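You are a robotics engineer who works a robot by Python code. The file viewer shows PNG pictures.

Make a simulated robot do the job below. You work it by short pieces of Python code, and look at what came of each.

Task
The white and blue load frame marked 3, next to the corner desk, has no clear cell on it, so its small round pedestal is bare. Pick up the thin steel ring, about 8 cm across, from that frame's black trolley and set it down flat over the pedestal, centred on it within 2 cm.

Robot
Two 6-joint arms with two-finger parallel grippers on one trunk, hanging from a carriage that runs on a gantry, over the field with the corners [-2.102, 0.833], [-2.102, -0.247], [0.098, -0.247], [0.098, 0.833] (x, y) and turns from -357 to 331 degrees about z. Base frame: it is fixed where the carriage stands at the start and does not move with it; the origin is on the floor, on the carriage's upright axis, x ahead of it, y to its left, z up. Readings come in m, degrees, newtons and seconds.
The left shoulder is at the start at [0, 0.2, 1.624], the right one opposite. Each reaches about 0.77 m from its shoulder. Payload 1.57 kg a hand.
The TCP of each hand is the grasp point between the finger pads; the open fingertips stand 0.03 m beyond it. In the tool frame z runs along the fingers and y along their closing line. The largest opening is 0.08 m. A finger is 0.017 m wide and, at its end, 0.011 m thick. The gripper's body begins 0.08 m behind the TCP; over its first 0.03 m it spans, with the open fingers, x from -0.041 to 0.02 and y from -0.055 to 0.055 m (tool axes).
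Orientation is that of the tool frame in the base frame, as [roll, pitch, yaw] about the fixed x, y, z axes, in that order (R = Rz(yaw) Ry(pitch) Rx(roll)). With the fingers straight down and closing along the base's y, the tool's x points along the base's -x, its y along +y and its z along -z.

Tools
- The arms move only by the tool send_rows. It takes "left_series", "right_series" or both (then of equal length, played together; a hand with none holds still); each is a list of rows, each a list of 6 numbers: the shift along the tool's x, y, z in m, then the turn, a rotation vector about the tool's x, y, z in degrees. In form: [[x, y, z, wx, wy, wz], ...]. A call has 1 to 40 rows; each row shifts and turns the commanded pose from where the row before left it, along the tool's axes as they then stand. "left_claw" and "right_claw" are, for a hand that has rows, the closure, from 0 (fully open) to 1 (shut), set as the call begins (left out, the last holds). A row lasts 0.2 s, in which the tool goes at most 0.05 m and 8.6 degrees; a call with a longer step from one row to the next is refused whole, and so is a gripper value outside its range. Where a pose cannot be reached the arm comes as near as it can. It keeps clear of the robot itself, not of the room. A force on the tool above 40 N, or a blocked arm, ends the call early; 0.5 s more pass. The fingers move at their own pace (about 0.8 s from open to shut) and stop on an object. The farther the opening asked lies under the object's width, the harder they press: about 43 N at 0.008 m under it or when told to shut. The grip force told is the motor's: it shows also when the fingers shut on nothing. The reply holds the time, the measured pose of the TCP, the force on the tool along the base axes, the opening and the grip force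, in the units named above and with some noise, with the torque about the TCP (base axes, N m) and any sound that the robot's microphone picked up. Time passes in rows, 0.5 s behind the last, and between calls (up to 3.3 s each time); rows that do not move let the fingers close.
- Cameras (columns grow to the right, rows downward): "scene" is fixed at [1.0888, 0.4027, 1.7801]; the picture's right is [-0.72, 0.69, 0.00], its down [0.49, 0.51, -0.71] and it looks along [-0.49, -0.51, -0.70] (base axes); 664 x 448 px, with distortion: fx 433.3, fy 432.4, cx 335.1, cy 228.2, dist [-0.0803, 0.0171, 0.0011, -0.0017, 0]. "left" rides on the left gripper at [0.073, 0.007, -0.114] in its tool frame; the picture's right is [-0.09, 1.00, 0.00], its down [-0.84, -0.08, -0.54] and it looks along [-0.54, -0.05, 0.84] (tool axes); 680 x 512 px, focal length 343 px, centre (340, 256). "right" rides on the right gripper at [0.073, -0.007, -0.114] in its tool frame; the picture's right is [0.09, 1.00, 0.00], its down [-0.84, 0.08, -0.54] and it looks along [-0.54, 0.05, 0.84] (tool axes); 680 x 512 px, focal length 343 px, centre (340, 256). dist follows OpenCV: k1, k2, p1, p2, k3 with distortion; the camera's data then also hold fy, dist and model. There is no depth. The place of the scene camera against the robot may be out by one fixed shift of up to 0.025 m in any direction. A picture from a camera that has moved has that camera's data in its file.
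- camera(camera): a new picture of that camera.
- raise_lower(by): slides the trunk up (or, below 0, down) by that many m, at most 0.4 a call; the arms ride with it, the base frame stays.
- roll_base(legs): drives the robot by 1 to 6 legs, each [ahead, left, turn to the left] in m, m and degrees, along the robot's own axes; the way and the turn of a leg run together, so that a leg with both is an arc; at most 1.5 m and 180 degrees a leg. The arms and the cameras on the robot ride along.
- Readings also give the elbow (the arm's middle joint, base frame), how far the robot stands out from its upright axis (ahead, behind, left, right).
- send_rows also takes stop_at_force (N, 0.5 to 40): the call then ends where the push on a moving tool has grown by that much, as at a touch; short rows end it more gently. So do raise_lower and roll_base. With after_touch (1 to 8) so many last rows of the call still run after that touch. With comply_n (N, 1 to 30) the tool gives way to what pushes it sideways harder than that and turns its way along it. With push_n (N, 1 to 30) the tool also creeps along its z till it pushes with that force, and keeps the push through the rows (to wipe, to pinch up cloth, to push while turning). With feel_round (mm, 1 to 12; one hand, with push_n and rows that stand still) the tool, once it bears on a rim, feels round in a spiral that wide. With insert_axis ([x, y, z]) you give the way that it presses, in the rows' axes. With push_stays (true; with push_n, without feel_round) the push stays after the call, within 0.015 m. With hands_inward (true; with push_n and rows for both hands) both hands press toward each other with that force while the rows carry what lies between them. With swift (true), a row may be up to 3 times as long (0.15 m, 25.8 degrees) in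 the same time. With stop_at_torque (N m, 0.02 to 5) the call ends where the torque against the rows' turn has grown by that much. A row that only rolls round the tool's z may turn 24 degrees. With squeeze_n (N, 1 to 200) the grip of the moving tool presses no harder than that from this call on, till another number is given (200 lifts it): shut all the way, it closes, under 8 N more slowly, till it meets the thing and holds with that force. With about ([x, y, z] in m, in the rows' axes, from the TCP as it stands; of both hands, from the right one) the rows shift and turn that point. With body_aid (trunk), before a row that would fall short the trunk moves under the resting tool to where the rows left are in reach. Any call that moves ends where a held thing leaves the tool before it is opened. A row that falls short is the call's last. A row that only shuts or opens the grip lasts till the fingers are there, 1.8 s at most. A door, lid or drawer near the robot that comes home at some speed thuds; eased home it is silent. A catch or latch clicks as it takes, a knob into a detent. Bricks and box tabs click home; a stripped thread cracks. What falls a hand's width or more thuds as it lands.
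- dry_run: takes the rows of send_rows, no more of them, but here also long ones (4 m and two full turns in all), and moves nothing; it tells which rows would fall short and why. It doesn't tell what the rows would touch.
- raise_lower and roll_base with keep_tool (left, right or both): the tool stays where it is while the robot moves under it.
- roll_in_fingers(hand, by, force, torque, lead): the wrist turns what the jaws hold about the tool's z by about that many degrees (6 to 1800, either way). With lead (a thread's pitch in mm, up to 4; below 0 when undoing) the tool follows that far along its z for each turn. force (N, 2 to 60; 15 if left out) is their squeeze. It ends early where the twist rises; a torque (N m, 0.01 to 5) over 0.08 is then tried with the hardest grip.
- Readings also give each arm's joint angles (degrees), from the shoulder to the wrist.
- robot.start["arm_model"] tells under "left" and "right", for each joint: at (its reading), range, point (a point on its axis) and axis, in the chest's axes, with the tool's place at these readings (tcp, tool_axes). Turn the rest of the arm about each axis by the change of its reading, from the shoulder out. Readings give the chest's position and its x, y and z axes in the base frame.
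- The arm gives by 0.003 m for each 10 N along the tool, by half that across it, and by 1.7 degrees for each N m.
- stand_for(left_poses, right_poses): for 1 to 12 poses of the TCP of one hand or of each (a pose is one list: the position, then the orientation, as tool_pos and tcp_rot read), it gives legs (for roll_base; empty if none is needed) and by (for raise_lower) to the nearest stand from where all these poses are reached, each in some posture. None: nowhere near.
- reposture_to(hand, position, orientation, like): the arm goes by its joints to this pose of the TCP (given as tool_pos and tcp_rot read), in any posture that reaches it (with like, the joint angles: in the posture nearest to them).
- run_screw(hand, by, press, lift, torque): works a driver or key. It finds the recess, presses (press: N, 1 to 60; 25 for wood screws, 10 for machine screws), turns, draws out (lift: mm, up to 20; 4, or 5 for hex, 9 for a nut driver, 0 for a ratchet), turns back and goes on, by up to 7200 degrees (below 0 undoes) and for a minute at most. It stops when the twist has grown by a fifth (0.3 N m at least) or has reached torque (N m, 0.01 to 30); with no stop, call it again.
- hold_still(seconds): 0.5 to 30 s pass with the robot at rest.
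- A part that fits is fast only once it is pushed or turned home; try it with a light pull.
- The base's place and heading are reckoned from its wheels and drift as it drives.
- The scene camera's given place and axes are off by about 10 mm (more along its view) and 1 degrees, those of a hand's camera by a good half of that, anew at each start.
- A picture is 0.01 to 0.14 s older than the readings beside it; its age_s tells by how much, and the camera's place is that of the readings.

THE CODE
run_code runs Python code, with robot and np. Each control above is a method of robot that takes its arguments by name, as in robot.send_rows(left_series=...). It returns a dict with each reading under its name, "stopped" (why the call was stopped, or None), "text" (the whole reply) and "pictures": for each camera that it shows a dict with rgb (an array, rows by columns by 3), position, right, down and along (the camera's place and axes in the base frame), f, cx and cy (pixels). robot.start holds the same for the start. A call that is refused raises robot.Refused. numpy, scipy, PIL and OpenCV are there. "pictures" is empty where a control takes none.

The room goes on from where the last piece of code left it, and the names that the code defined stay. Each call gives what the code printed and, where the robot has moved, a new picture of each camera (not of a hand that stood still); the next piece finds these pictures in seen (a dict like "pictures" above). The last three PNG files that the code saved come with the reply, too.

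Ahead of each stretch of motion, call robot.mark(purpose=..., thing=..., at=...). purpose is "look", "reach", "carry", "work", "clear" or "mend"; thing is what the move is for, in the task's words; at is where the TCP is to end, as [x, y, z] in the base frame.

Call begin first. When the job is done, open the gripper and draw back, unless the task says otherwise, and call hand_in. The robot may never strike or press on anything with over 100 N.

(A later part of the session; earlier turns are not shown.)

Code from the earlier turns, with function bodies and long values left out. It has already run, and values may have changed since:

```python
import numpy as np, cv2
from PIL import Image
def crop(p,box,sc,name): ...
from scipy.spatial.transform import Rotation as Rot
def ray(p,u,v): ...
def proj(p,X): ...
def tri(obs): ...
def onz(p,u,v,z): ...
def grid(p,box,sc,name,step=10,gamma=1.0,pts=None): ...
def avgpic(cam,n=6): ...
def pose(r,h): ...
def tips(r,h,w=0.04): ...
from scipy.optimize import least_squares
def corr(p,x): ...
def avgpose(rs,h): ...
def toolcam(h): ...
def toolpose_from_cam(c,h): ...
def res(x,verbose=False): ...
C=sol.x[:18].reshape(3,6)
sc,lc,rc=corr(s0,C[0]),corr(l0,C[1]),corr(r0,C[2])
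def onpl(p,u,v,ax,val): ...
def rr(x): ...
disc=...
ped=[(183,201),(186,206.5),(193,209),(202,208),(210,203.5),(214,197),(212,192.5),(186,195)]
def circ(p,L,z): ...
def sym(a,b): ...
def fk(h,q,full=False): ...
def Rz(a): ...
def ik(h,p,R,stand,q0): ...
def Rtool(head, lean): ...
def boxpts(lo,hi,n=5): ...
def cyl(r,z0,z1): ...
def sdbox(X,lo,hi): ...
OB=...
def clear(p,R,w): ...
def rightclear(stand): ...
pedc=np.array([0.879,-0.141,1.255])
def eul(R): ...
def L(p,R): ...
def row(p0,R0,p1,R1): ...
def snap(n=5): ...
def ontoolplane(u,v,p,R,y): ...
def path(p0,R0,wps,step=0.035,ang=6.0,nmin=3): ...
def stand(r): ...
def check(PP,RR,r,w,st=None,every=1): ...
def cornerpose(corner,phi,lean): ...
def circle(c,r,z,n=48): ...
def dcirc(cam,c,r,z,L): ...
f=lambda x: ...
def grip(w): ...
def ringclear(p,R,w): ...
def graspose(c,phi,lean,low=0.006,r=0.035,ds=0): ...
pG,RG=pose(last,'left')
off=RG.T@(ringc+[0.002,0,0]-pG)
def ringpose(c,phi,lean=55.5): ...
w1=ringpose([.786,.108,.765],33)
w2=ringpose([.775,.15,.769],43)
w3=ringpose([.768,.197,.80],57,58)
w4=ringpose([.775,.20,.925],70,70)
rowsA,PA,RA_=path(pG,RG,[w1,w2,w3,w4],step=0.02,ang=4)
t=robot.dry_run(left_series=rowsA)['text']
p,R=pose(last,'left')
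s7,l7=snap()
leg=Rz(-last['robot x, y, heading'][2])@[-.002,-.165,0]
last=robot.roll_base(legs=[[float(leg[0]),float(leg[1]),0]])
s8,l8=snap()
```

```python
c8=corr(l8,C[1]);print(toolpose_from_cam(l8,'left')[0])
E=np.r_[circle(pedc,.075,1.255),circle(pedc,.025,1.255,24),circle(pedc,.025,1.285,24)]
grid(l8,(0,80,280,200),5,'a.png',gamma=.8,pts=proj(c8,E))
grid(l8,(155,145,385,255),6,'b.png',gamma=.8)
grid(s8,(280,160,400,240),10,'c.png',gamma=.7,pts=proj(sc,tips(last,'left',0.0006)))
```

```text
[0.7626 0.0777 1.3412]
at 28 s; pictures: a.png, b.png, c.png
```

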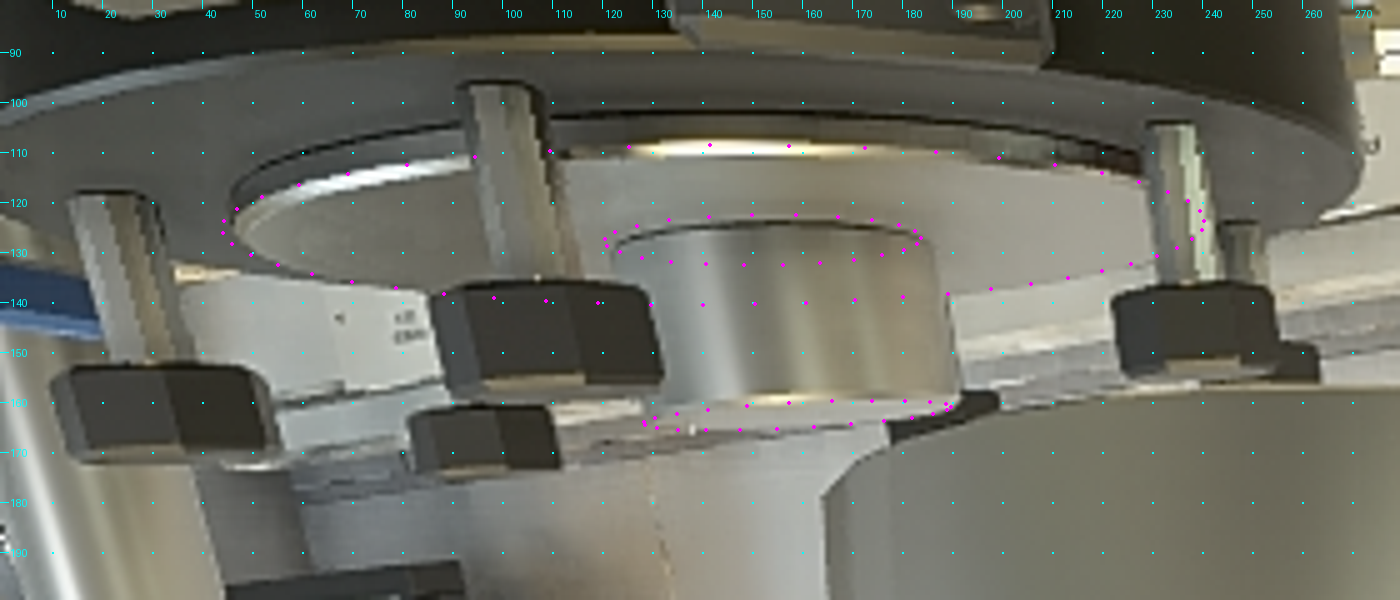

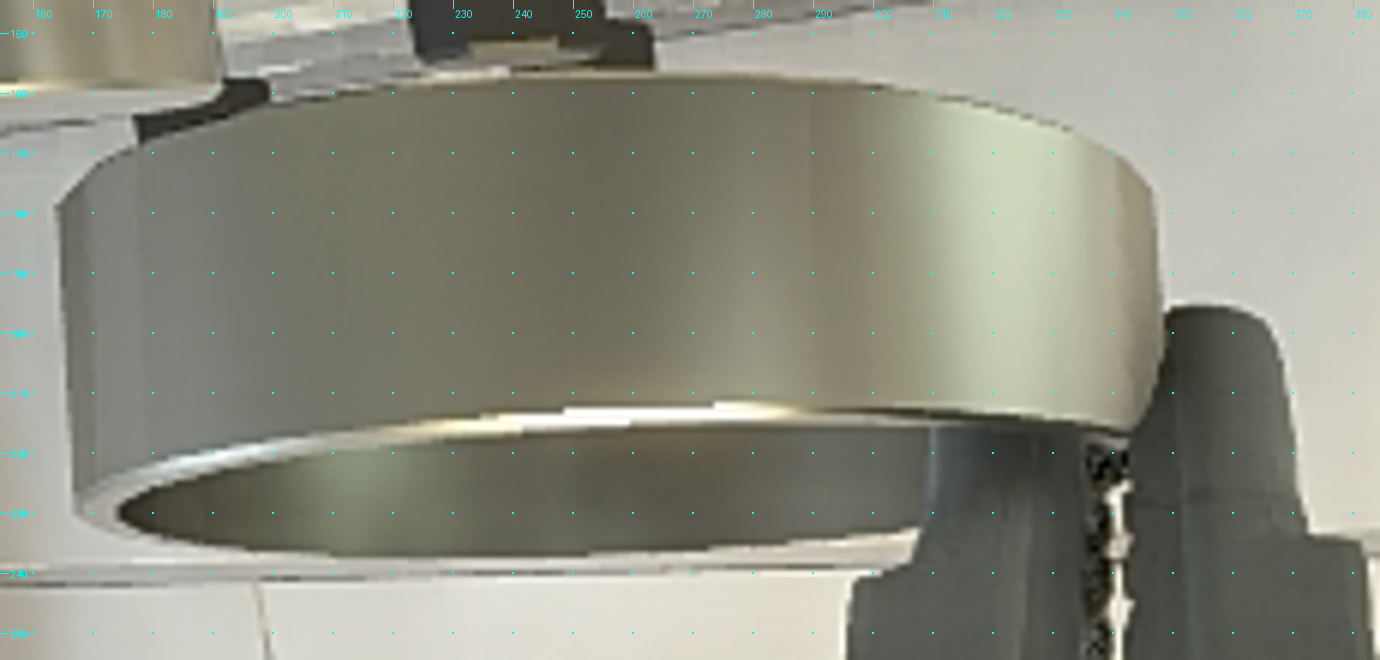

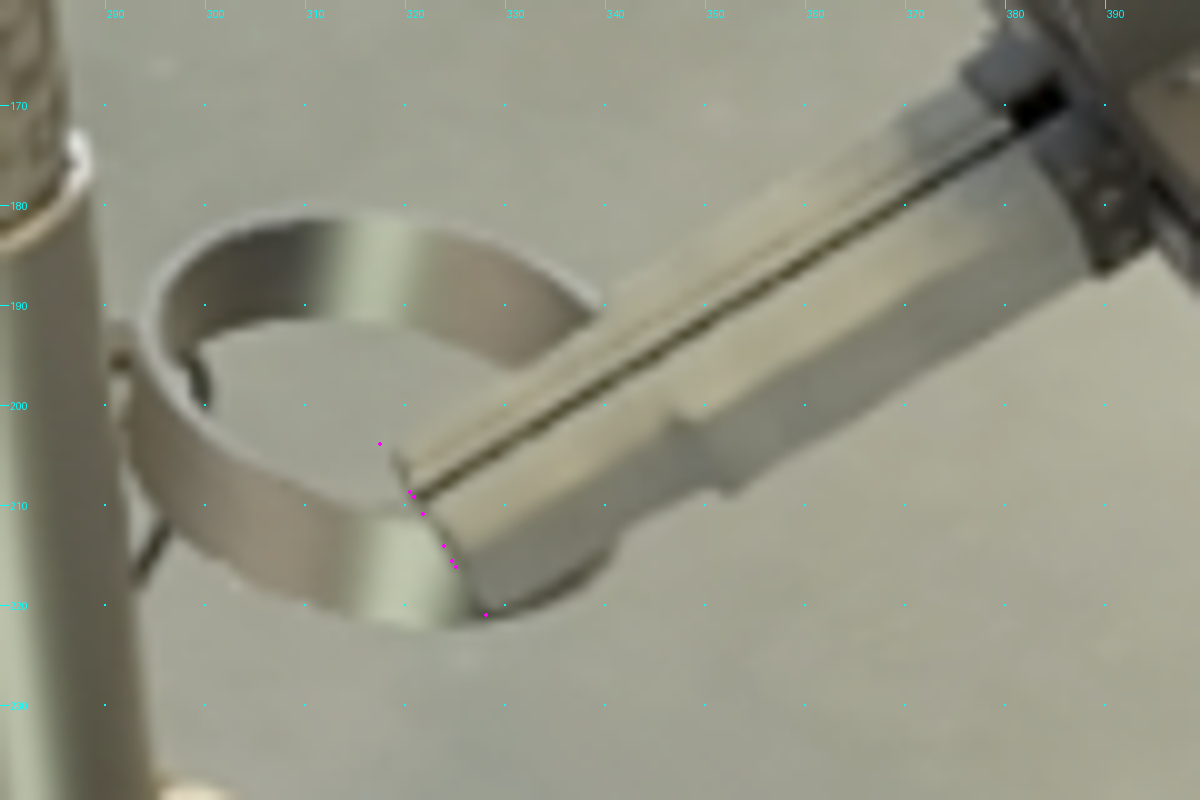

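```python
tc=corr(toolcam('left'),C[1])
def circ3(c,n,r,h,N=720):
    n=n/np.linalg.norm(n);a=np.cross(n,[0.1,1,0.05]);a/=np.linalg.norm(a);b=np.cross(n,a);t=np.linspace(0,2*np.pi,N,endpoint=False)[:,None]
    return c+n*h+r*(np.cos(t)*a+np.sin(t)*b)
def dcur(cam,X,L):
    Q=proj(cam,X);o=[]
    for p in np.array(L,float):
        i=np.argmin(np.linalg.norm(Q-p,axis=1));t=Q[(i+1)%len(Q)]-Q[i-1];t/=np.linalg.norm(t);d=p-Q[i];o.append(t[0]*d[1]-t[1]*d[0])
    return np.array(o)
hb=[(164,179),(170,172.5),(182,167.5),(200,162),(220,158.5),(260,156.3),(300,159),(320,162.7),(335,167),(346,175.5)]
ho=[(166.8,229.5),(180,222),(200,217.5),(230,213.8),(260,212.2),(300,212.3),(330,214.7)]
hi=[(174.3,230),(190,223.7),(220,218),(260,215.2),(300,215),(190,235),(220,237),(260,236.7),(300,233.3)]
so=[(293.3,192),(296,185.8),(303,181.5),(315,180),(328,182.5),(337,187.5),(298,201),(306,207.3),(316,211)]
sb=[(293.5,207),(300,214.5),(310,220),(322,222.3),(333,220),(339.5,216)]
p8,R8=toolpose_from_cam(l8,'left')
n0=RG.T@[0,0,1]
def rp(x): return x[:3]/1000,Rot.from_rotvec(RG.T@np.radians([x[3],x[4],0])).apply(n0)
def f(x,ws=1):
    c,n=rp(x);d=x[5]*sc['right']/1000+x[6]*sc['down']/1000
    return np.r_[dcur(tc,circ3(c,n,.038,0),hb),dcur(tc,circ3(c,n,.038,x[7]/1000),ho),dcur(tc,circ3(c,n,.035,x[7]/1000),hi),
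      ws*dcur(sc,circ3(c,n,.038,x[7]/1000)@R8.T+p8+d,so),ws*dcur(sc,circ3(c,n,.038,0)@R8.T+p8+d,sb),x[5:7]/3]
s=least_squares(f,np.r_[off*1000,0.1,0.1,0.1,0.1,20],diff_step=1e-3);print(s.x,s.fun.round(1),off)
rc_t,rn_t=rp(s.x)
print('ring in world at grasp',pG+RG@rc_t,RG@rn_t)
pb=[(123,128.5),(135,125.2),(153,123.7),(172,124.5),(185,128)];pt=[(131,165.5),(145,166),(170,164.7),(186,162),(191.3,160)]
dt=[(46.5,125),(55,132),(70,136.3),(200,137.7),(220,134)]
g=lambda x:np.r_[dcirc(c8,x[:2],x[2],x[3],pb),dcirc(c8,x[:2],x[2],x[4],pt),dcirc(c8,x[:2],x[5],x[3],dt),dcirc(sc,x[:2],x[2],x[4],ped),dcirc(sc,x[:2],x[5],x[3],disc)]
s=least_squares(g,[.879,-.141,.025,1.255,1.285,.075],diff_step=1e-4,x_scale=.001,loss='soft_l1');print(s.x,s.fun.round(1))
pedc=np.array([s.x[0],s.x[1],s.x[3]])
KN=np.array([onz(sc,u,v,1.287) for u,v in [(222,166),(251,188),(228.5,224),(171,234.5),(144,207),(172,174.5)]]);print(KN,np.hypot(*(KN[:,:2]-pedc[:2]).T),tri([(sc,251,188),(c8,110,157)]))
```

```text
[ 16.9631 -34.0685  30.4846  -0.4294   0.0189  -2.6611  -0.5653  18.9267] [ 0.   0.  -0.6  0.   0.3  0.2 -0.2 -0.3  0.3  0.4 -0.3  0.4  1.   1.1
  0.8  0.2 -0.3  0.7 -1.2 -0.4 -0.7 -0.9 -0.1 -0.2  0.1 -0.   0.6  0.2
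  0.3  0.5  0.8  0.5  0.2  0.6  0.7 -0.4 -0.2  0.4  0.6 -0.1  0.1 -0.9
 -0.2] [ 0.0177 -0.0343  0.0288]
ring in world at grasp [0.7891 0.0946 0.7597] [0.0003 0.0075 1.    ]
[ 0.8793 -0.1398  0.025   1.2561  1.2851  0.0748] [-0.6 -0.4 -0.  -0.1 -0.2  0.6  0.5  0.3 -0.5  0.8  0.1 -1.  -0.3 -0.4
 -0.9 -0.1 -0.2  0.1  0.2  0.2  0.5 -0.  -0.1 -0.3  0.2  1.3  1.2  0.2
  0.2 -0.3  0.   0.2 -0.7 -0.4  0.3  0.2]
[[ 0.8027 -0.1836  1.287 ]
 [ 0.8026 -0.0973  1.287 ]
 [ 0.8787 -0.0526  1.287 ]
 [ 0.9539 -0.0961  1.287 ]
 [ 0.9544 -0.1836  1.287 ]
 [ 0.8788 -0.2268  1.287 ]] [0.0882 0.0877 0.0872 0.0865 0.0869 0.087 ] (array([ 0.8026, -0.0973,  1.2869]), [array([-0.,  0.]), array([-0. ,  0.1])])
at 28 s; pictures: none, as the robot has not moved
```

```python
off=(rc_t+off)/2 if False else rc_t.copy()
nt=(rn_t+n0);nt/=np.linalg.norm(nt)
def levelR(phi):
    R=Rtool(phi-90,55.6);n=R@nt;ax=np.cross(n,[0,0,1]);return Rot.from_rotvec(ax).as_matrix()@R
PH=65;Rpl=levelR(PH);er=np.array([np.cos(np.radians(PH)),np.sin(np.radians(PH)),0])
tgt=pedc+er*0.0063
above=(tgt+[0,0,0.039]-Rpl@off,Rpl)
rows,PP,RR=path(p8,R8,[ringpose([.845,-.08,1.313],66,63),above],step=0.028,ang=4);check(PP,RR,last,.003)
for p,R in zip(PP,RR):
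    X=circ3(off,nt,.038,0,60)@R.T+p
    print(round(1000*min(sdbox(np.c_[np.hypot(*(X[:,:2]-k[:2]).T),X[:,2]],[-1,1.2],[r_,1.288]).min() for k,r_ in [(k,.013) for k in KN]+[(pedc,.025)])),end=' ')
print(ik('left',tgt-Rpl@off,Rpl,stand(last),[50,40,0,50,0,-40,0]))
t=robot.dry_run(left_series=rows+[row(*above,tgt-Rpl@off,Rpl)])['text'];print(t);assert 'every row' in t
robot.mark(purpose='carry',thing='thin steel ring',at=[float(v) for v in above[0]])
last=robot.send_rows(left_series=rows);print(last['text'],above[0],eul(Rpl))
s9,l9=snap();rd9=last;c9=corr(l9,C[1]);p9,R9=toolpose_from_cam(l9,'left')
E=np.r_[circle(pedc,.075,pedc[2]),circle(pedc,.025,pedc[2],24),circle(pedc,.025,1.285,24)]
grid(l9,(120,40,420,260),4,'a.png',gamma=.8,pts=proj(c9,E))
grid(s9,(150,140,270,250),10,'b.png',gamma=.9,pts=proj(sc,circ3(off,nt,.038,.0195,36)@R9.T+p9))
```

```text
[0.763 0.078 1.341] [ 70.   5.   0. 115.  17. -52. -16.] 0.0 fing ('post', 63)
[0.77  0.066 1.341] [ 68.   7.   0. 113.  15. -52. -14.] 0.0 fing ('post', 56)
[0.78  0.05  1.342] [ 65.  10.   0. 110.  13. -53. -12.] 0.0 fing ('post', 48)
[0.792 0.031 1.342] [ 63.  13.   0. 106.  10. -53. -10.] 0.0 fing ('post', 48)
[0.806 0.01  1.342] [ 60.  17.   0. 102.   8. -53.  -8.] 0.0 fing ('cell', 40)
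[ 0.821 -0.012  1.342] [ 58.  21.   0.  96.   6. -53.  -6.] 0.0 fing ('cell', 31)
[ 0.836 -0.034  1.342] [ 56.  26.   0.  89.   5. -52.  -5.] 0.0 fing ('cell', 31)
[ 0.85  -0.054  1.341] [ 54.  31.   0.  82.   3. -52.  -3.] 0.0 fing ('cell', 29)
[ 0.863 -0.072  1.336] [ 52.  36.   0.  74.   2. -51.  -2.] 0.0 fing ('cell', 23)
[ 0.874 -0.086  1.33 ] [ 51.  40.   0.  66.   1. -49.  -1.] 0.0 fing ('cell', 17)
[ 0.882 -0.097  1.326] [ 51.  44.   0.  58.   0. -47.  -1.] 0.0 fing ('cell', 12)
93 81 65 47 32 24 21 20 18 12 10 (array([ 50.6336,  44.0917,   0.    ,  48.6373,   0.5973, -37.2117,
        -0.7234]), np.float64(3.199132168483112e-13))
every row is in reach
time: 31.0
left_tool_pos: [0.8812, -0.101, 1.3287]
left_tcp_rot: [-180.0, 55.4, 154.9]
left_ft_force: [0.5, 0.2, -1.5]
left_ft_torque: [0.03, 0.01, 0.01]
left_grip_width: 0.0012
left_finger_force: 43.3
left_joint angles: [50.4, 43.9, 0.0, 59.0, 0.4, -47.3, -0.5]
left_elbow: [0.4964, 0.0766, 1.4347]
right_tool_pos: [-0.0595, -0.2886, 1.0072]
right_tcp_rot: [-180.0, 0.0, 104.7]
right_ft_force: [0.6, 0.0, 0.1]
right_ft_torque: [0.01, 0.01, -0.03]
right_grip_width: 0.0799
right_finger_force: 0.0
right_joint angles: [8.4, 32.7, 0.0, 22.1, 0.0, -54.8, -8.4]
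right_elbow: [-0.0769, -0.1161, 1.3946]
left joints allow a turn about the tool's z of: [170.0, -170.0]
trunk travel left (down, up): [-0.63, 0.006]
robot x, y, heading: [0.0923, 0.1276, -75.2]
stands out: [0.447, 0.094, 0.735, 0.308]
chest position: [0.0927, 0.1261, 1.6311]
chest axes: [[0.2539, -0.9672, 0.0], [0.9672, 0.2539, 0.0], [0.0, 0.0, 1.0]] [ 0.8823 -0.0966  1.3264] [179.9833  55.5234 154.9862]
at 31 s; pictures: scene, left, a.png, b.png
```

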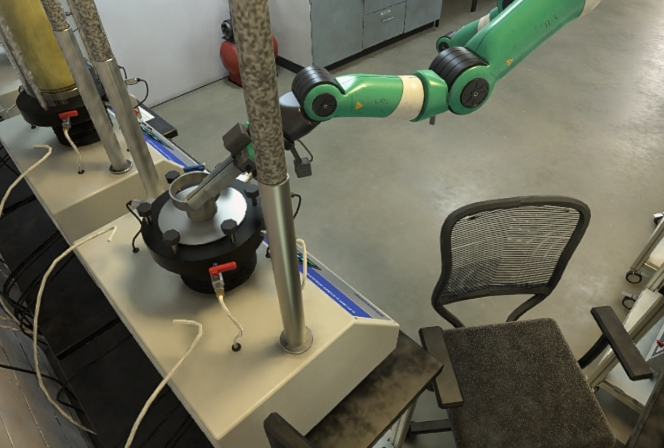

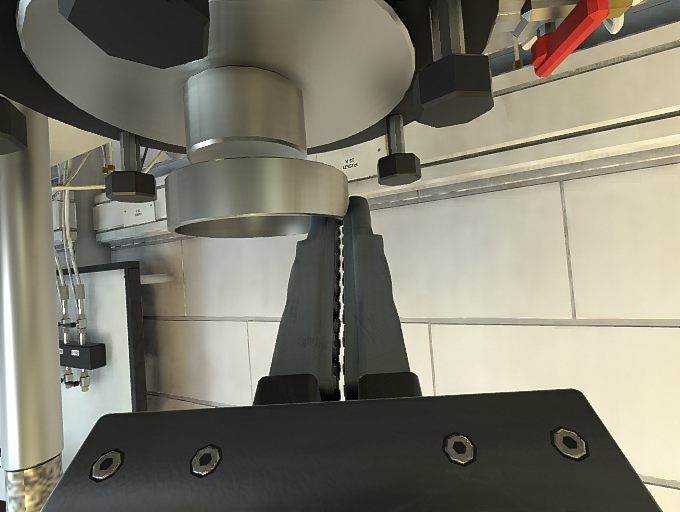

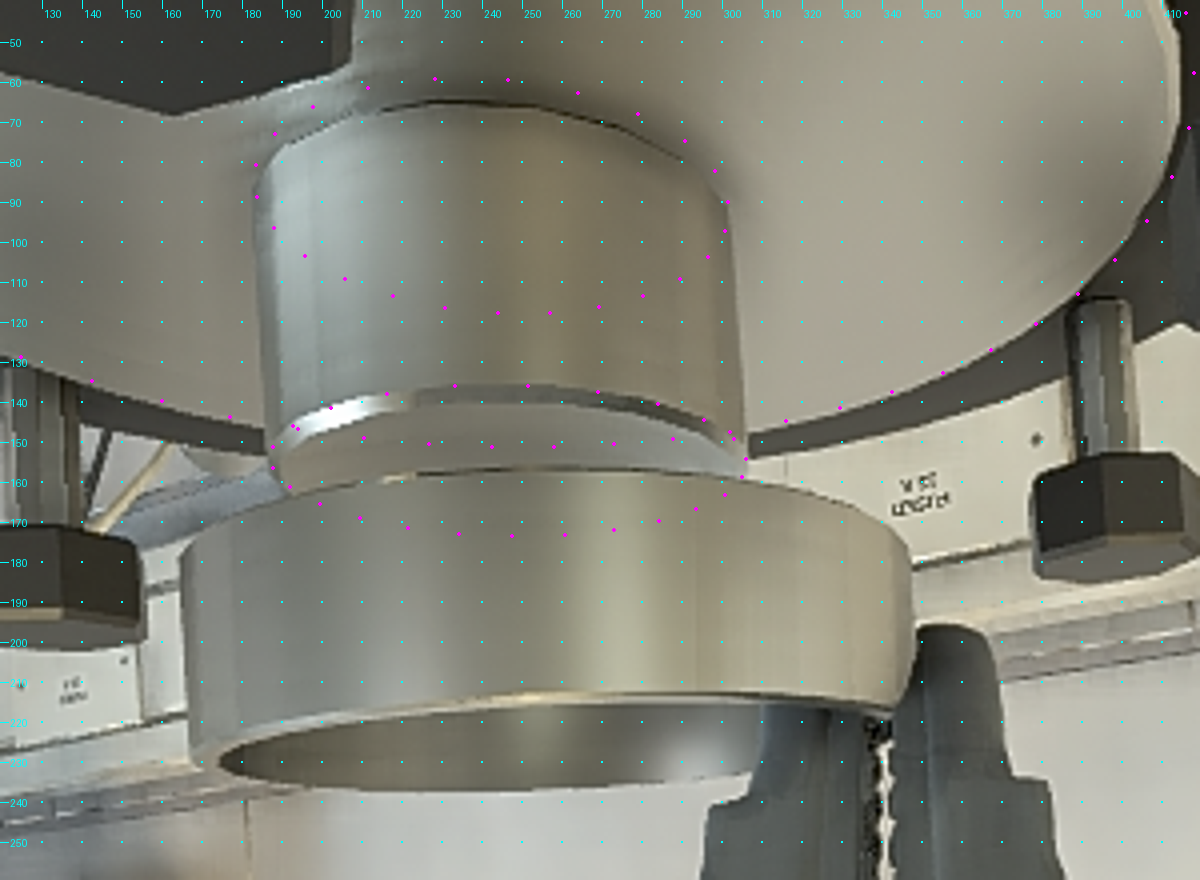

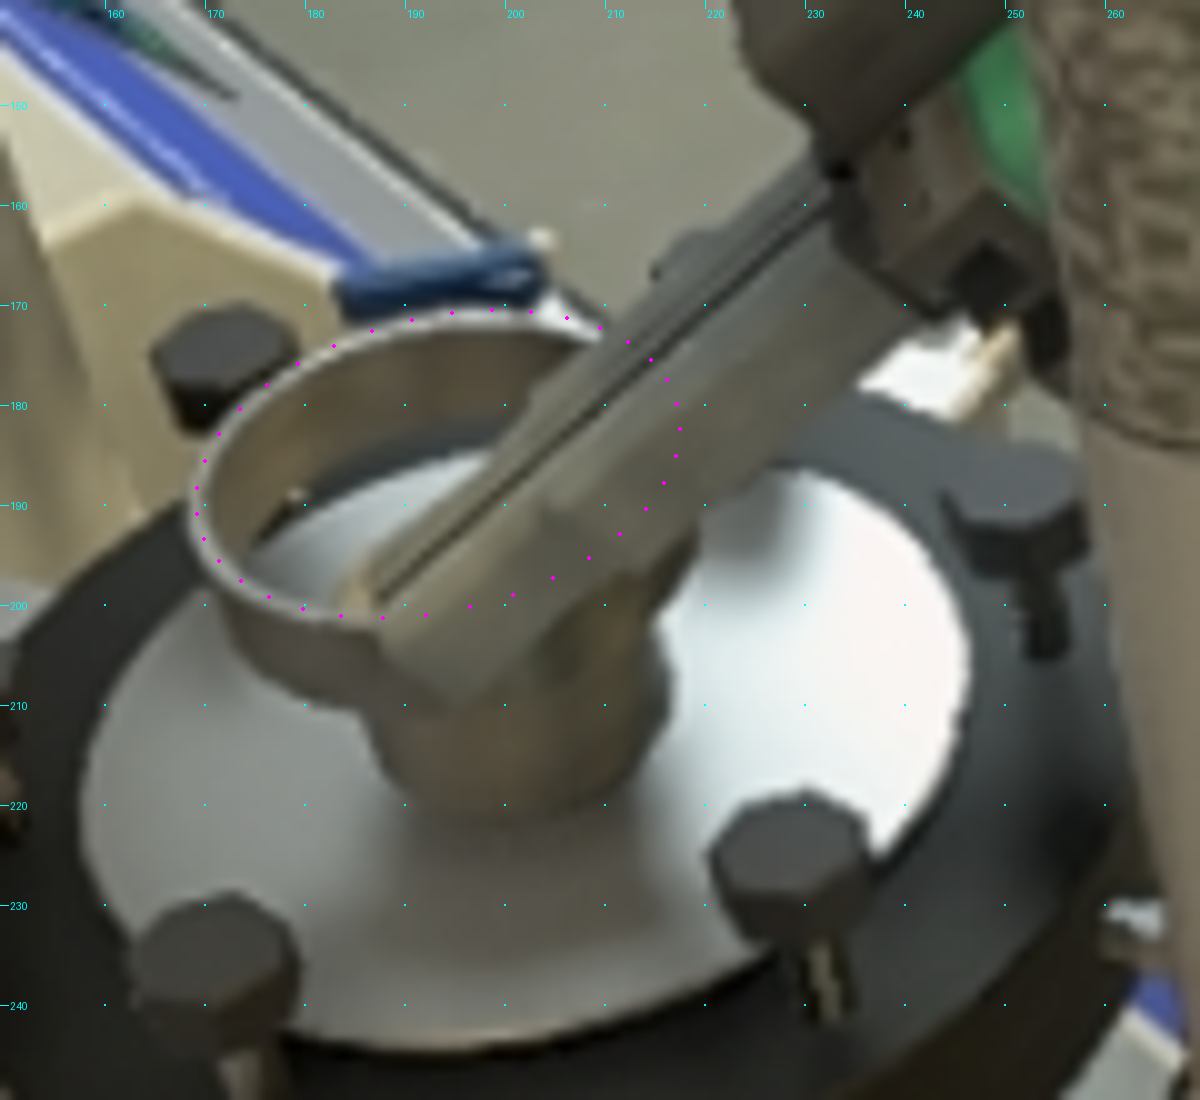

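```python
pb=[(190,76),(208,68),(235,64.7),(255,66.3),(274,71),(290,79.5)]
pc_=[(190,147.5),(205,140),(225,136.5),(255,135.5),(280,139),(297,145)]
dt=[(125,130),(150,138.5),(180,145),(310,147),(340,139.5),(370,126.5),(395,105),(410,82),(414,60)]
def side(cam,c,r,z,uv,sg):
    Q=proj(cam,circle(c,r,z,720));Q2=proj(cam,circle(c,r,z+.02,720));i=np.argmax(sg*Q[:,0]);j=np.argmax(sg*Q2[:,0]);a,b=Q[i],Q2[j]
    return a[0]+(b[0]-a[0])*(uv[1]-a[1])/(b[1]-a[1])-uv[0]
g=lambda x:np.r_[dcirc(c9,x[:2],x[2],x[3],pb),dcirc(c9,x[:2],x[2],x[4],pc_),dcirc(c9,x[:2],x[5],x[3]-.0005,dt),side(c9,x,x[2],1.26,(184,115),-1),side(c9,x,x[2],1.26,(304,120),1),(x[2]-.025)/.0002,(x[5]-.075)/.0005]
s=least_squares(g,[.879,-.14,.025,1.257,1.284,.075],diff_step=1e-4,x_scale=.001,loss='soft_l1');print(s.x,s.fun.round(1))
ped9=np.array([s.x[0],s.x[1],s.x[3]])
cur=p9+R9@off;etp=np.array([-er[1],er[0],0])
print('tool',p9,'ring',cur,'offset er,et,z',(cur-ped9)@er,(cur-ped9)@etp,(cur-ped9)[2],'normal',R9@nt)
for d in (0.004,0.005,0.006,0.007):
    p=ped9+er*d-R9@off
    for w in (.0012,.009):
        X=grip(w)['fing']@R9.T+p;print(d,w,round(1000*sdbox(np.c_[np.hypot(*(X[:,:2]-ped9[:2]).T),X[:,2]],[-1,1.2],[.025,1.287]).min(),1))
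```

```text
[ 0.8812 -0.1418  0.0252  1.2566  1.2838  0.0747] [ 0.3 -0.4 -0.4 -0.3  0.1  0.   0.  -0.  -0.3  0.   0.1  0.3 -0.2  0.1
 -0.5 -0.1  0.2  0.4 -1.4 -0.6  0.5  0.9 -1.7  0.8 -0.6]
tool [ 0.8821 -0.0991  1.3285] ring [ 0.8817 -0.1366  1.2974] offset er,et,z 0.004974399114736525 0.0017056645588262647 0.04082461231671464 normal [-0.0021  0.0029  1.    ]
0.004 0.0012 1.5
0.004 0.009 -2.4
0.005 0.0012 2.4
0.005 0.009 -1.4
0.006 0.0012 3.3
0.006 0.009 -0.4
0.007 0.0012 4.2
0.007 0.009 0.6
at 31 s; pictures: none, as the robot has not moved
```

```python
tg=ped9+er*0.0063;d=tg-cur;print(d)
dz=np.array([5,5,5,5,5,5,4,3,2,1.2,1,1,1])/1000
rows=[]
for i,z in enumerate(dz):
    v=np.array([d[0]/2,d[1]/2,-z]) if i<2 else np.array([0,0,-z])
    rows.append(list(map(float,np.r_[R9.T@v,0,0,0])))
robot.mark(purpose='carry',thing='thin steel ring',at=[float(v) for v in p9+d])
last=robot.send_rows(left_series=rows,stop_at_force=3.5);print(last['text'],p9+d)
s10,l10=snap();rd10=last;c10=corr(l10,C[1]);p10,R10=toolpose_from_cam(l10,'left')
E=np.r_[circle(ped9,.075,ped9[2]),circle(ped9,.025,1.284,24)]
print(p10+R10@off-ped9)
grid(l10,(120,110,420,330),4,'a.png',gamma=.8,pts=proj(c10,E))
grid(s10,(150,150,270,260),10,'b.png',gamma=.9)
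```

```text
[ 0.0021  0.0005 -0.0408]
time: 32.5
left_tool_pos: [0.8857, -0.0994, 1.3156]
left_tcp_rot: [-179.8, 55.5, 155.0]
left_ft_force: [-0.4, 0.0, -0.3]
left_ft_torque: [-0.03, 0.01, 0.04]
left_grip_width: 0.0012
left_finger_force: 43.0
left_joint angles: [50.8, 44.5, 0.0, 55.1, 0.9, -44.0, -0.9]
left_elbow: [0.5011, 0.0774, 1.4368]
right_tool_pos: [-0.0592, -0.2881, 1.0058]
right_tcp_rot: [-180.0, 0.0, 104.7]
right_ft_force: [0.0, -0.1, -0.1]
right_ft_torque: [0.0, -0.02, 0.02]
right_grip_width: 0.0799
right_finger_force: 0.0
right_joint angles: [8.3, 32.8, 0.0, 22.1, 0.0, -54.8, -8.3]
right_elbow: [-0.0769, -0.1161, 1.3946]
left joints allow a turn about the tool's z of: [170.0, -170.0]
trunk travel left (down, up): [-0.63, 0.006]
robot x, y, heading: [0.0923, 0.1276, -75.2]
stands out: [0.446, 0.094, 0.739, 0.308]
chest position: [0.0927, 0.1261, 1.6311]
chest axes: [[0.2539, -0.9672, 0.0], [0.9672, 0.2539, 0.0], [0.0, 0.0, 1.0]]
stopped in row 5 (left hand): the force on the tool changed by as much as was asked; the commanded pose now lies on the row's line, as far along as the tool got [ 0.8842 -0.0986  1.2877]
[0.0042 0.0045 0.0286]
at 32 s; pictures: scene, left, a.png, b.png
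```

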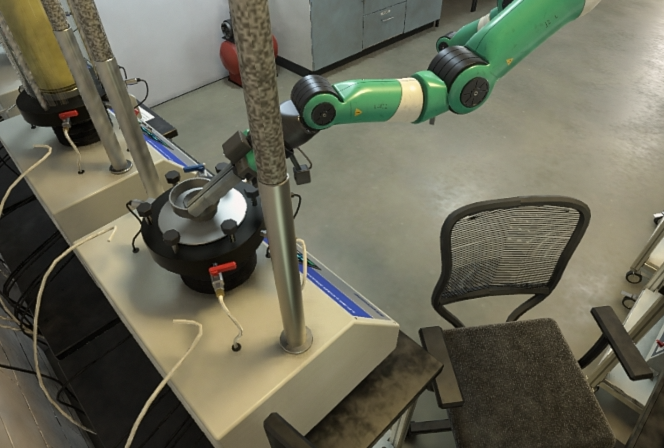

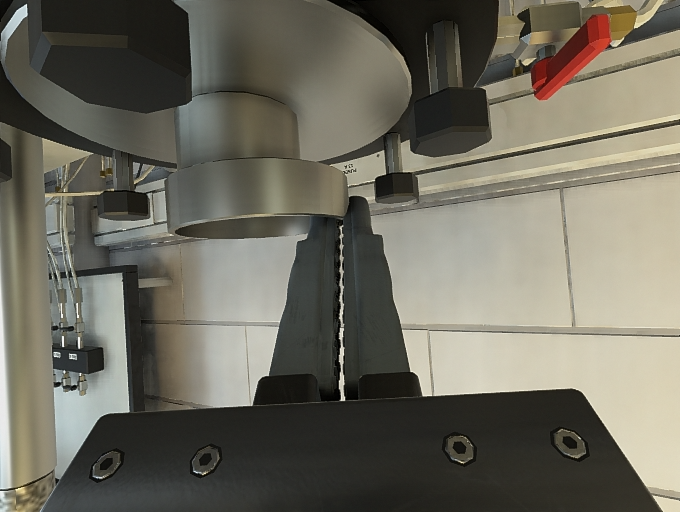

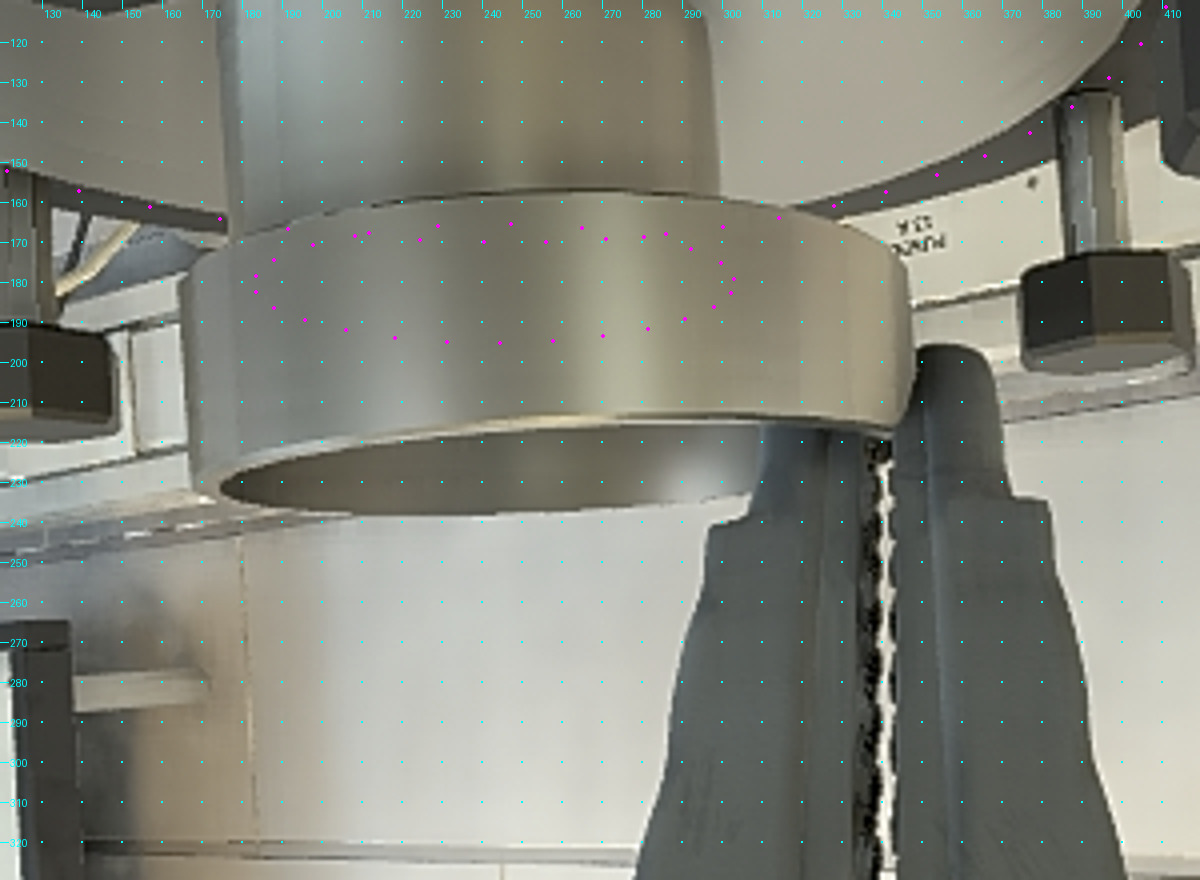

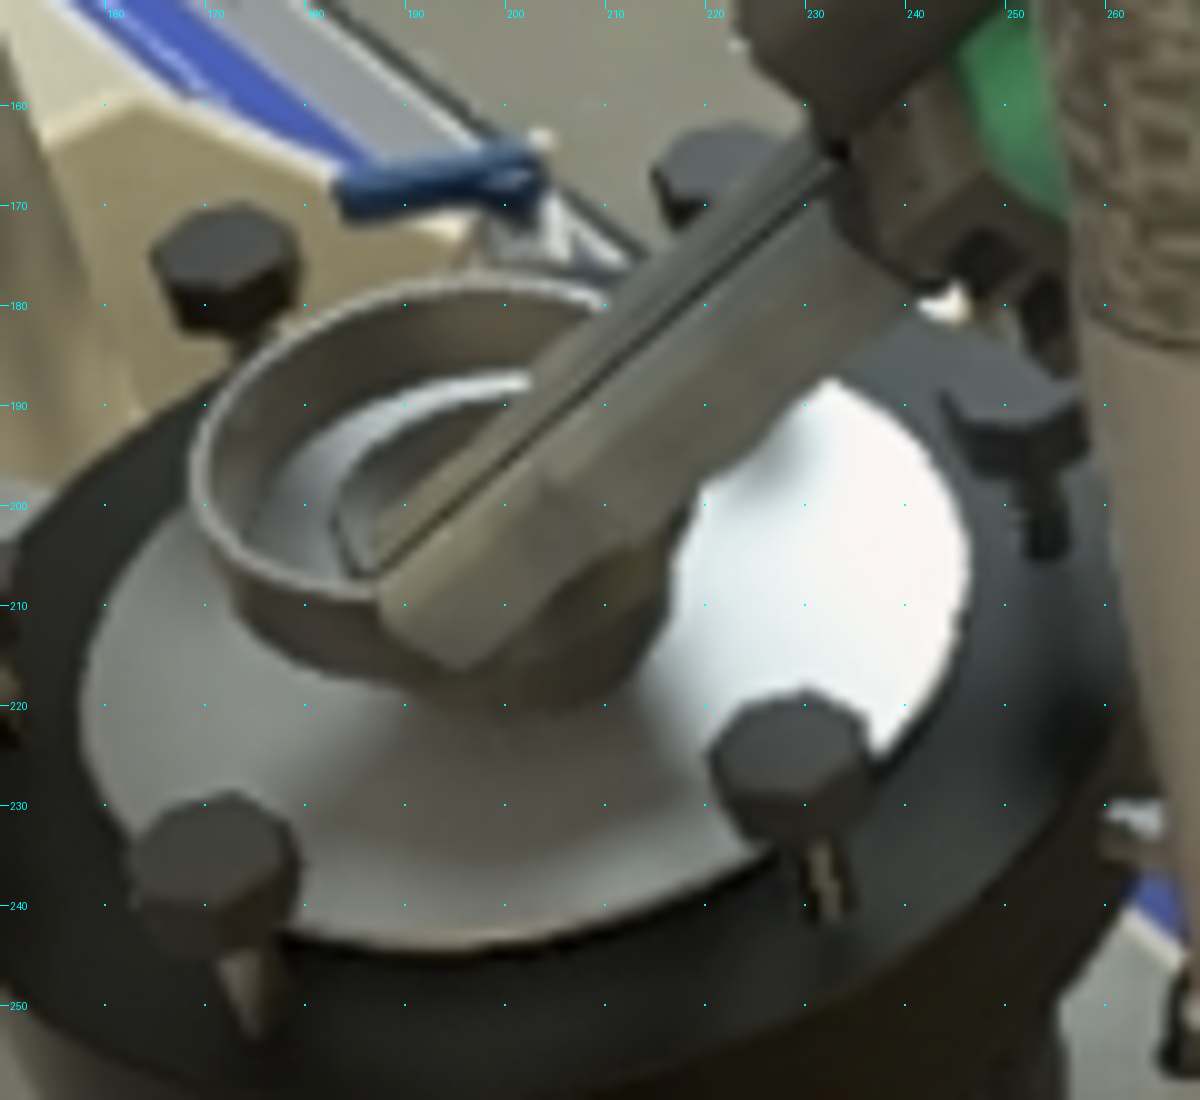

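```python
grid(l10,(150,70,330,200),7,'a.png',gamma=.8)
grid(l10,(0,0,440,200),3,'b.png',gamma=.7,step=20)
a=l9['rgb'].astype(float).mean(2);b=l10['rgb'].astype(float).mean(2)
grid(np.stack([a,b,b],2).astype(np.uint8),(155,145,385,255),6,'c.png',gamma=.7)
for i in range(5):
    c=robot.camera(camera='left')['pictures']['left'];print(toolpose_from_cam(c,'left')[0])
```

```text
[ 0.8857 -0.0997  1.3162]
[ 0.8857 -0.0997  1.3162]
[ 0.8857 -0.0997  1.3162]
[ 0.8857 -0.0997  1.3162]
[ 0.8857 -0.0997  1.3162]
at 32 s; pictures: a.png, b.png, c.png
```

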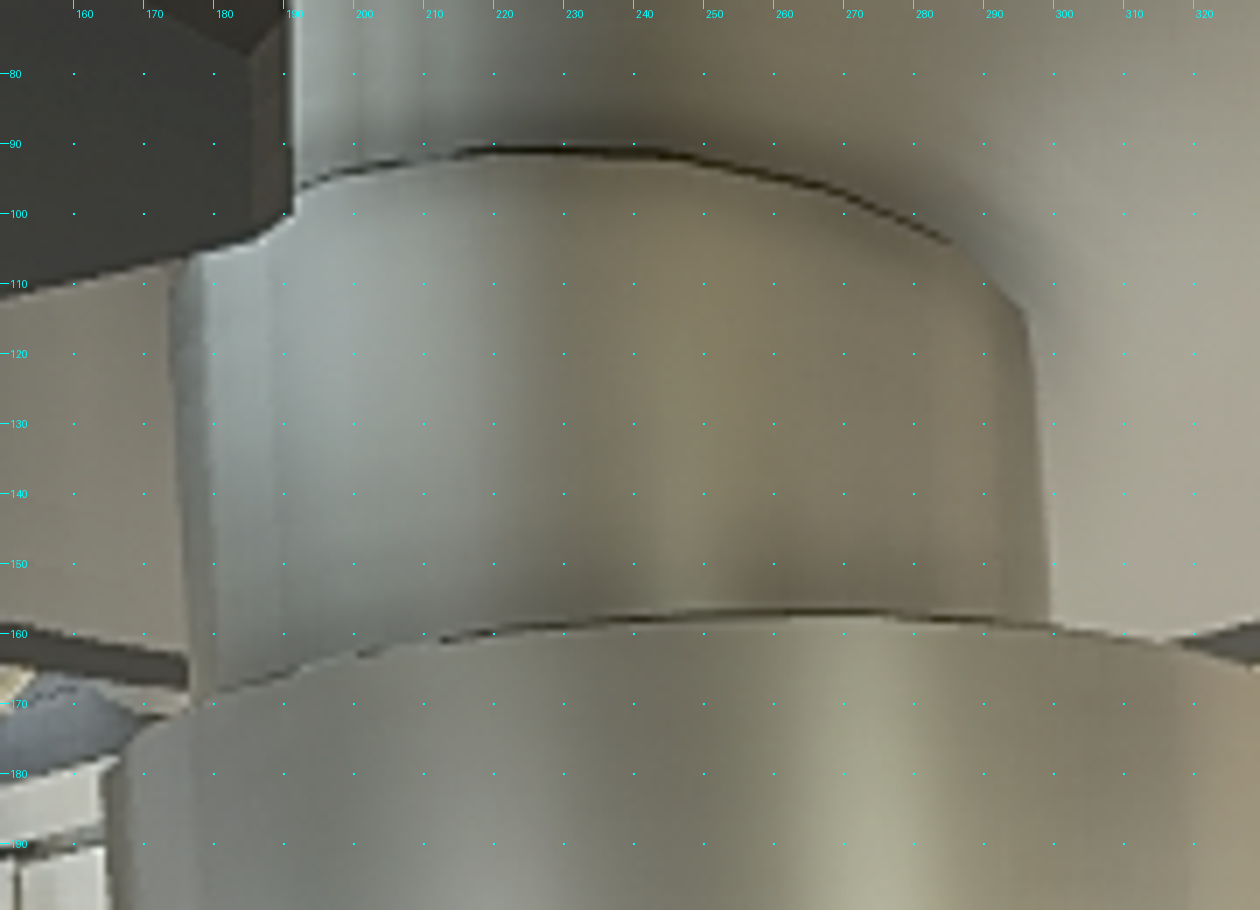

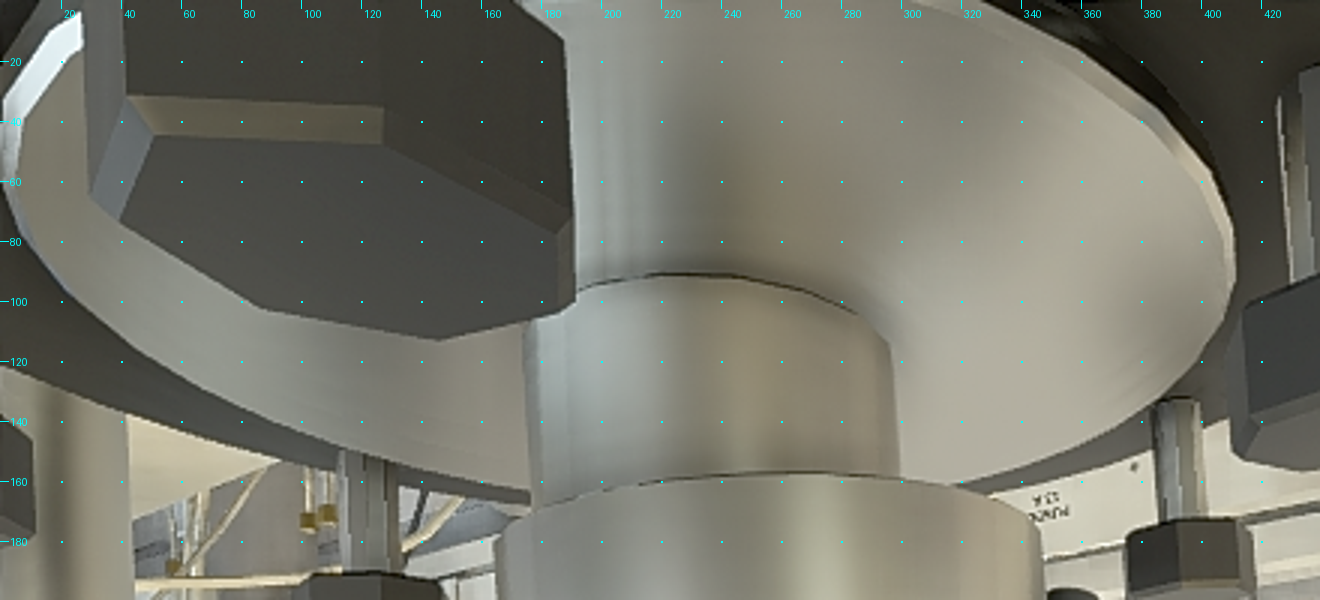

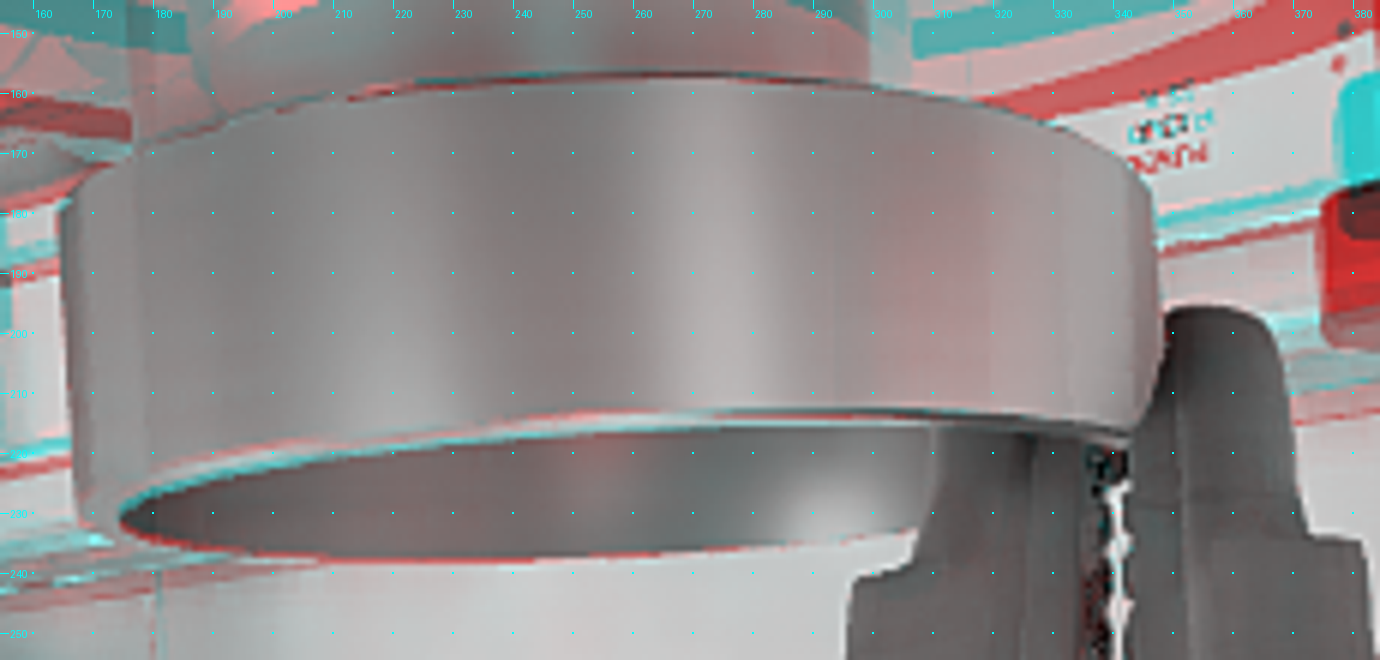

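```python
pb=[(193,96),(200,93.7),(215,91.5),(230,90.8),(245,91.7),(265,96),(284,104),(294,112)]
dt=[(0.5,58),(20,95),(45,116),(80,137),(110,149),(150,160),(173,163),(320,161),(350,153),(380,137),(405,108),(411.5,85)]
g=lambda x:np.r_[dcirc(c10,x[:2],x[2],x[3],pb),dcirc(c10,x[:2],x[4],x[3]-.0005,dt),side(c10,x,x[2],1.26,(175,140),-1),side(c10,x,x[2],1.26,(176.5,165),-1),side(c10,x,x[2],1.26,(298.3,140),1),side(c10,x,x[2],1.26,(299.5,156),1),(x[2]-.025)/.0002,(x[4]-.075)/.0005]
s=least_squares(g,[.879,-.14,.025,1.257,.075],diff_step=1e-4,x_scale=.001,loss='soft_l1');print(s.x,s.fun.round(1))
ped10=np.array([s.x[0],s.x[1],s.x[3]]);cur=p10+R10@off
print('offset er,et,z',(cur-ped10)@er,(cur-ped10)@etp,(cur-ped10)[2])
# scene check: ring top rim (mid line) against pedestal top, heights differing by 20 mm
rim=[(209,179.3),(203,177.8),(195,177.5),(186,179.3),(178,183.5),(171.5,190.5),(169.3,197),(171.5,203),(177,207),(185,209)]
for zt in (1.2855,):
    a=circ(sc,rim,zt+.0195);b=circ(sc,ped,zt);dd=np.r_[a[0][:2]-b[0][:2],0];print(a,b,dd@er,dd@etp)
```

```text
[ 0.8805 -0.1432  0.0254  1.2563  0.0744] [-0.1  0.1 -0.1  0.1  0.2 -0.2 -0.3  0.1 -0.  -1.2 -1.2  0.5  1.   1.2
 -0.1 -0.   0.6 -0.4 -1.8  1.1  0.8  0.7 -0.3 -0.4  2.2 -1.2]
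offset er,et,z 0.007378839706501477 -0.001858021529814387 0.02885486057703046
(array([ 0.8858, -0.1355,  0.0384]), np.float64(0.0010597310149403905)) (array([ 0.8794, -0.1389,  0.025 ]), np.float64(0.0003771218635472279)) 0.005747770863903304 -0.004371558516395253
at 32 s; pictures: none, as the robot has not moved
```

```python
sh=-0.0024*er+0.003*etp
V=[sh/2+[0,0,.0007],sh/2]+[np.array([0,0,-z/1000]) for z in [1.5,2.5,3,3,4,4,4,3,2,1.5,1,1,1]]
rows=[list(map(float,np.r_[R10.T@v,0,0,0])) for v in V]
robot.mark(purpose='carry',thing='thin steel ring',at=[float(v) for v in p10+sh-[0,0,.029]])
last=robot.send_rows(left_series=rows,stop_at_force=3.5);print(last['text'])
s11,l11=snap();rd11=last;c11=corr(l11,C[1]);p11,R11=toolpose_from_cam(l11,'left')
E=np.r_[circle(ped10,.075,ped10[2]),circle(ped10,.025,1.284,24)]
print(p11+R11@off-ped10)
grid(l11,(120,110,420,330),4,'a.png',gamma=.8,pts=proj(c11,E))
grid(s11,(150,150,270,260),10,'b.png',gamma=.9)
```

```text
time: 36.2
left_tool_pos: [0.8796, -0.0991, 1.2876]
left_tcp_rot: [-179.9, 55.6, 154.9]
left_ft_force: [-0.1, 0.7, 0.8]
left_ft_torque: [0.04, -0.04, -0.02]
left_grip_width: 0.0012
left_finger_force: 43.2
left_joint angles: [50.6, 43.2, 0.0, 50.6, 0.6, -38.3, -0.7]
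left_elbow: [0.4984, 0.0793, 1.4342]
right_tool_pos: [-0.0593, -0.2881, 1.0058]
right_tcp_rot: [-180.0, 0.0, 104.7]
right_ft_force: [0.3, -0.7, -0.6]
right_ft_torque: [0.04, 0.01, -0.02]
right_grip_width: 0.0799
right_finger_force: 0.0
right_joint angles: [8.3, 32.8, 0.0, 22.0, 0.0, -54.8, -8.3]
right_elbow: [-0.0769, -0.1161, 1.3946]
left joints allow a turn about the tool's z of: [170.0, -170.0]
trunk travel left (down, up): [-0.63, 0.006]
robot x, y, heading: [0.0923, 0.1276, -75.2]
stands out: [0.445, 0.094, 0.734, 0.307]
chest position: [0.0927, 0.1261, 1.6311]
chest axes: [[0.2538, -0.9672, 0.0], [0.9672, 0.2538, 0.0001], [-0.0001, 0.0, 1.0]]
stopped in row 15 (left hand): the force on the tool changed by as much as was asked; the commanded pose now lies on the row's line, as far along as the tool got
[-0.0011  0.0073  0.0018]
at 36 s; pictures: scene, left, a.png, b.png
```

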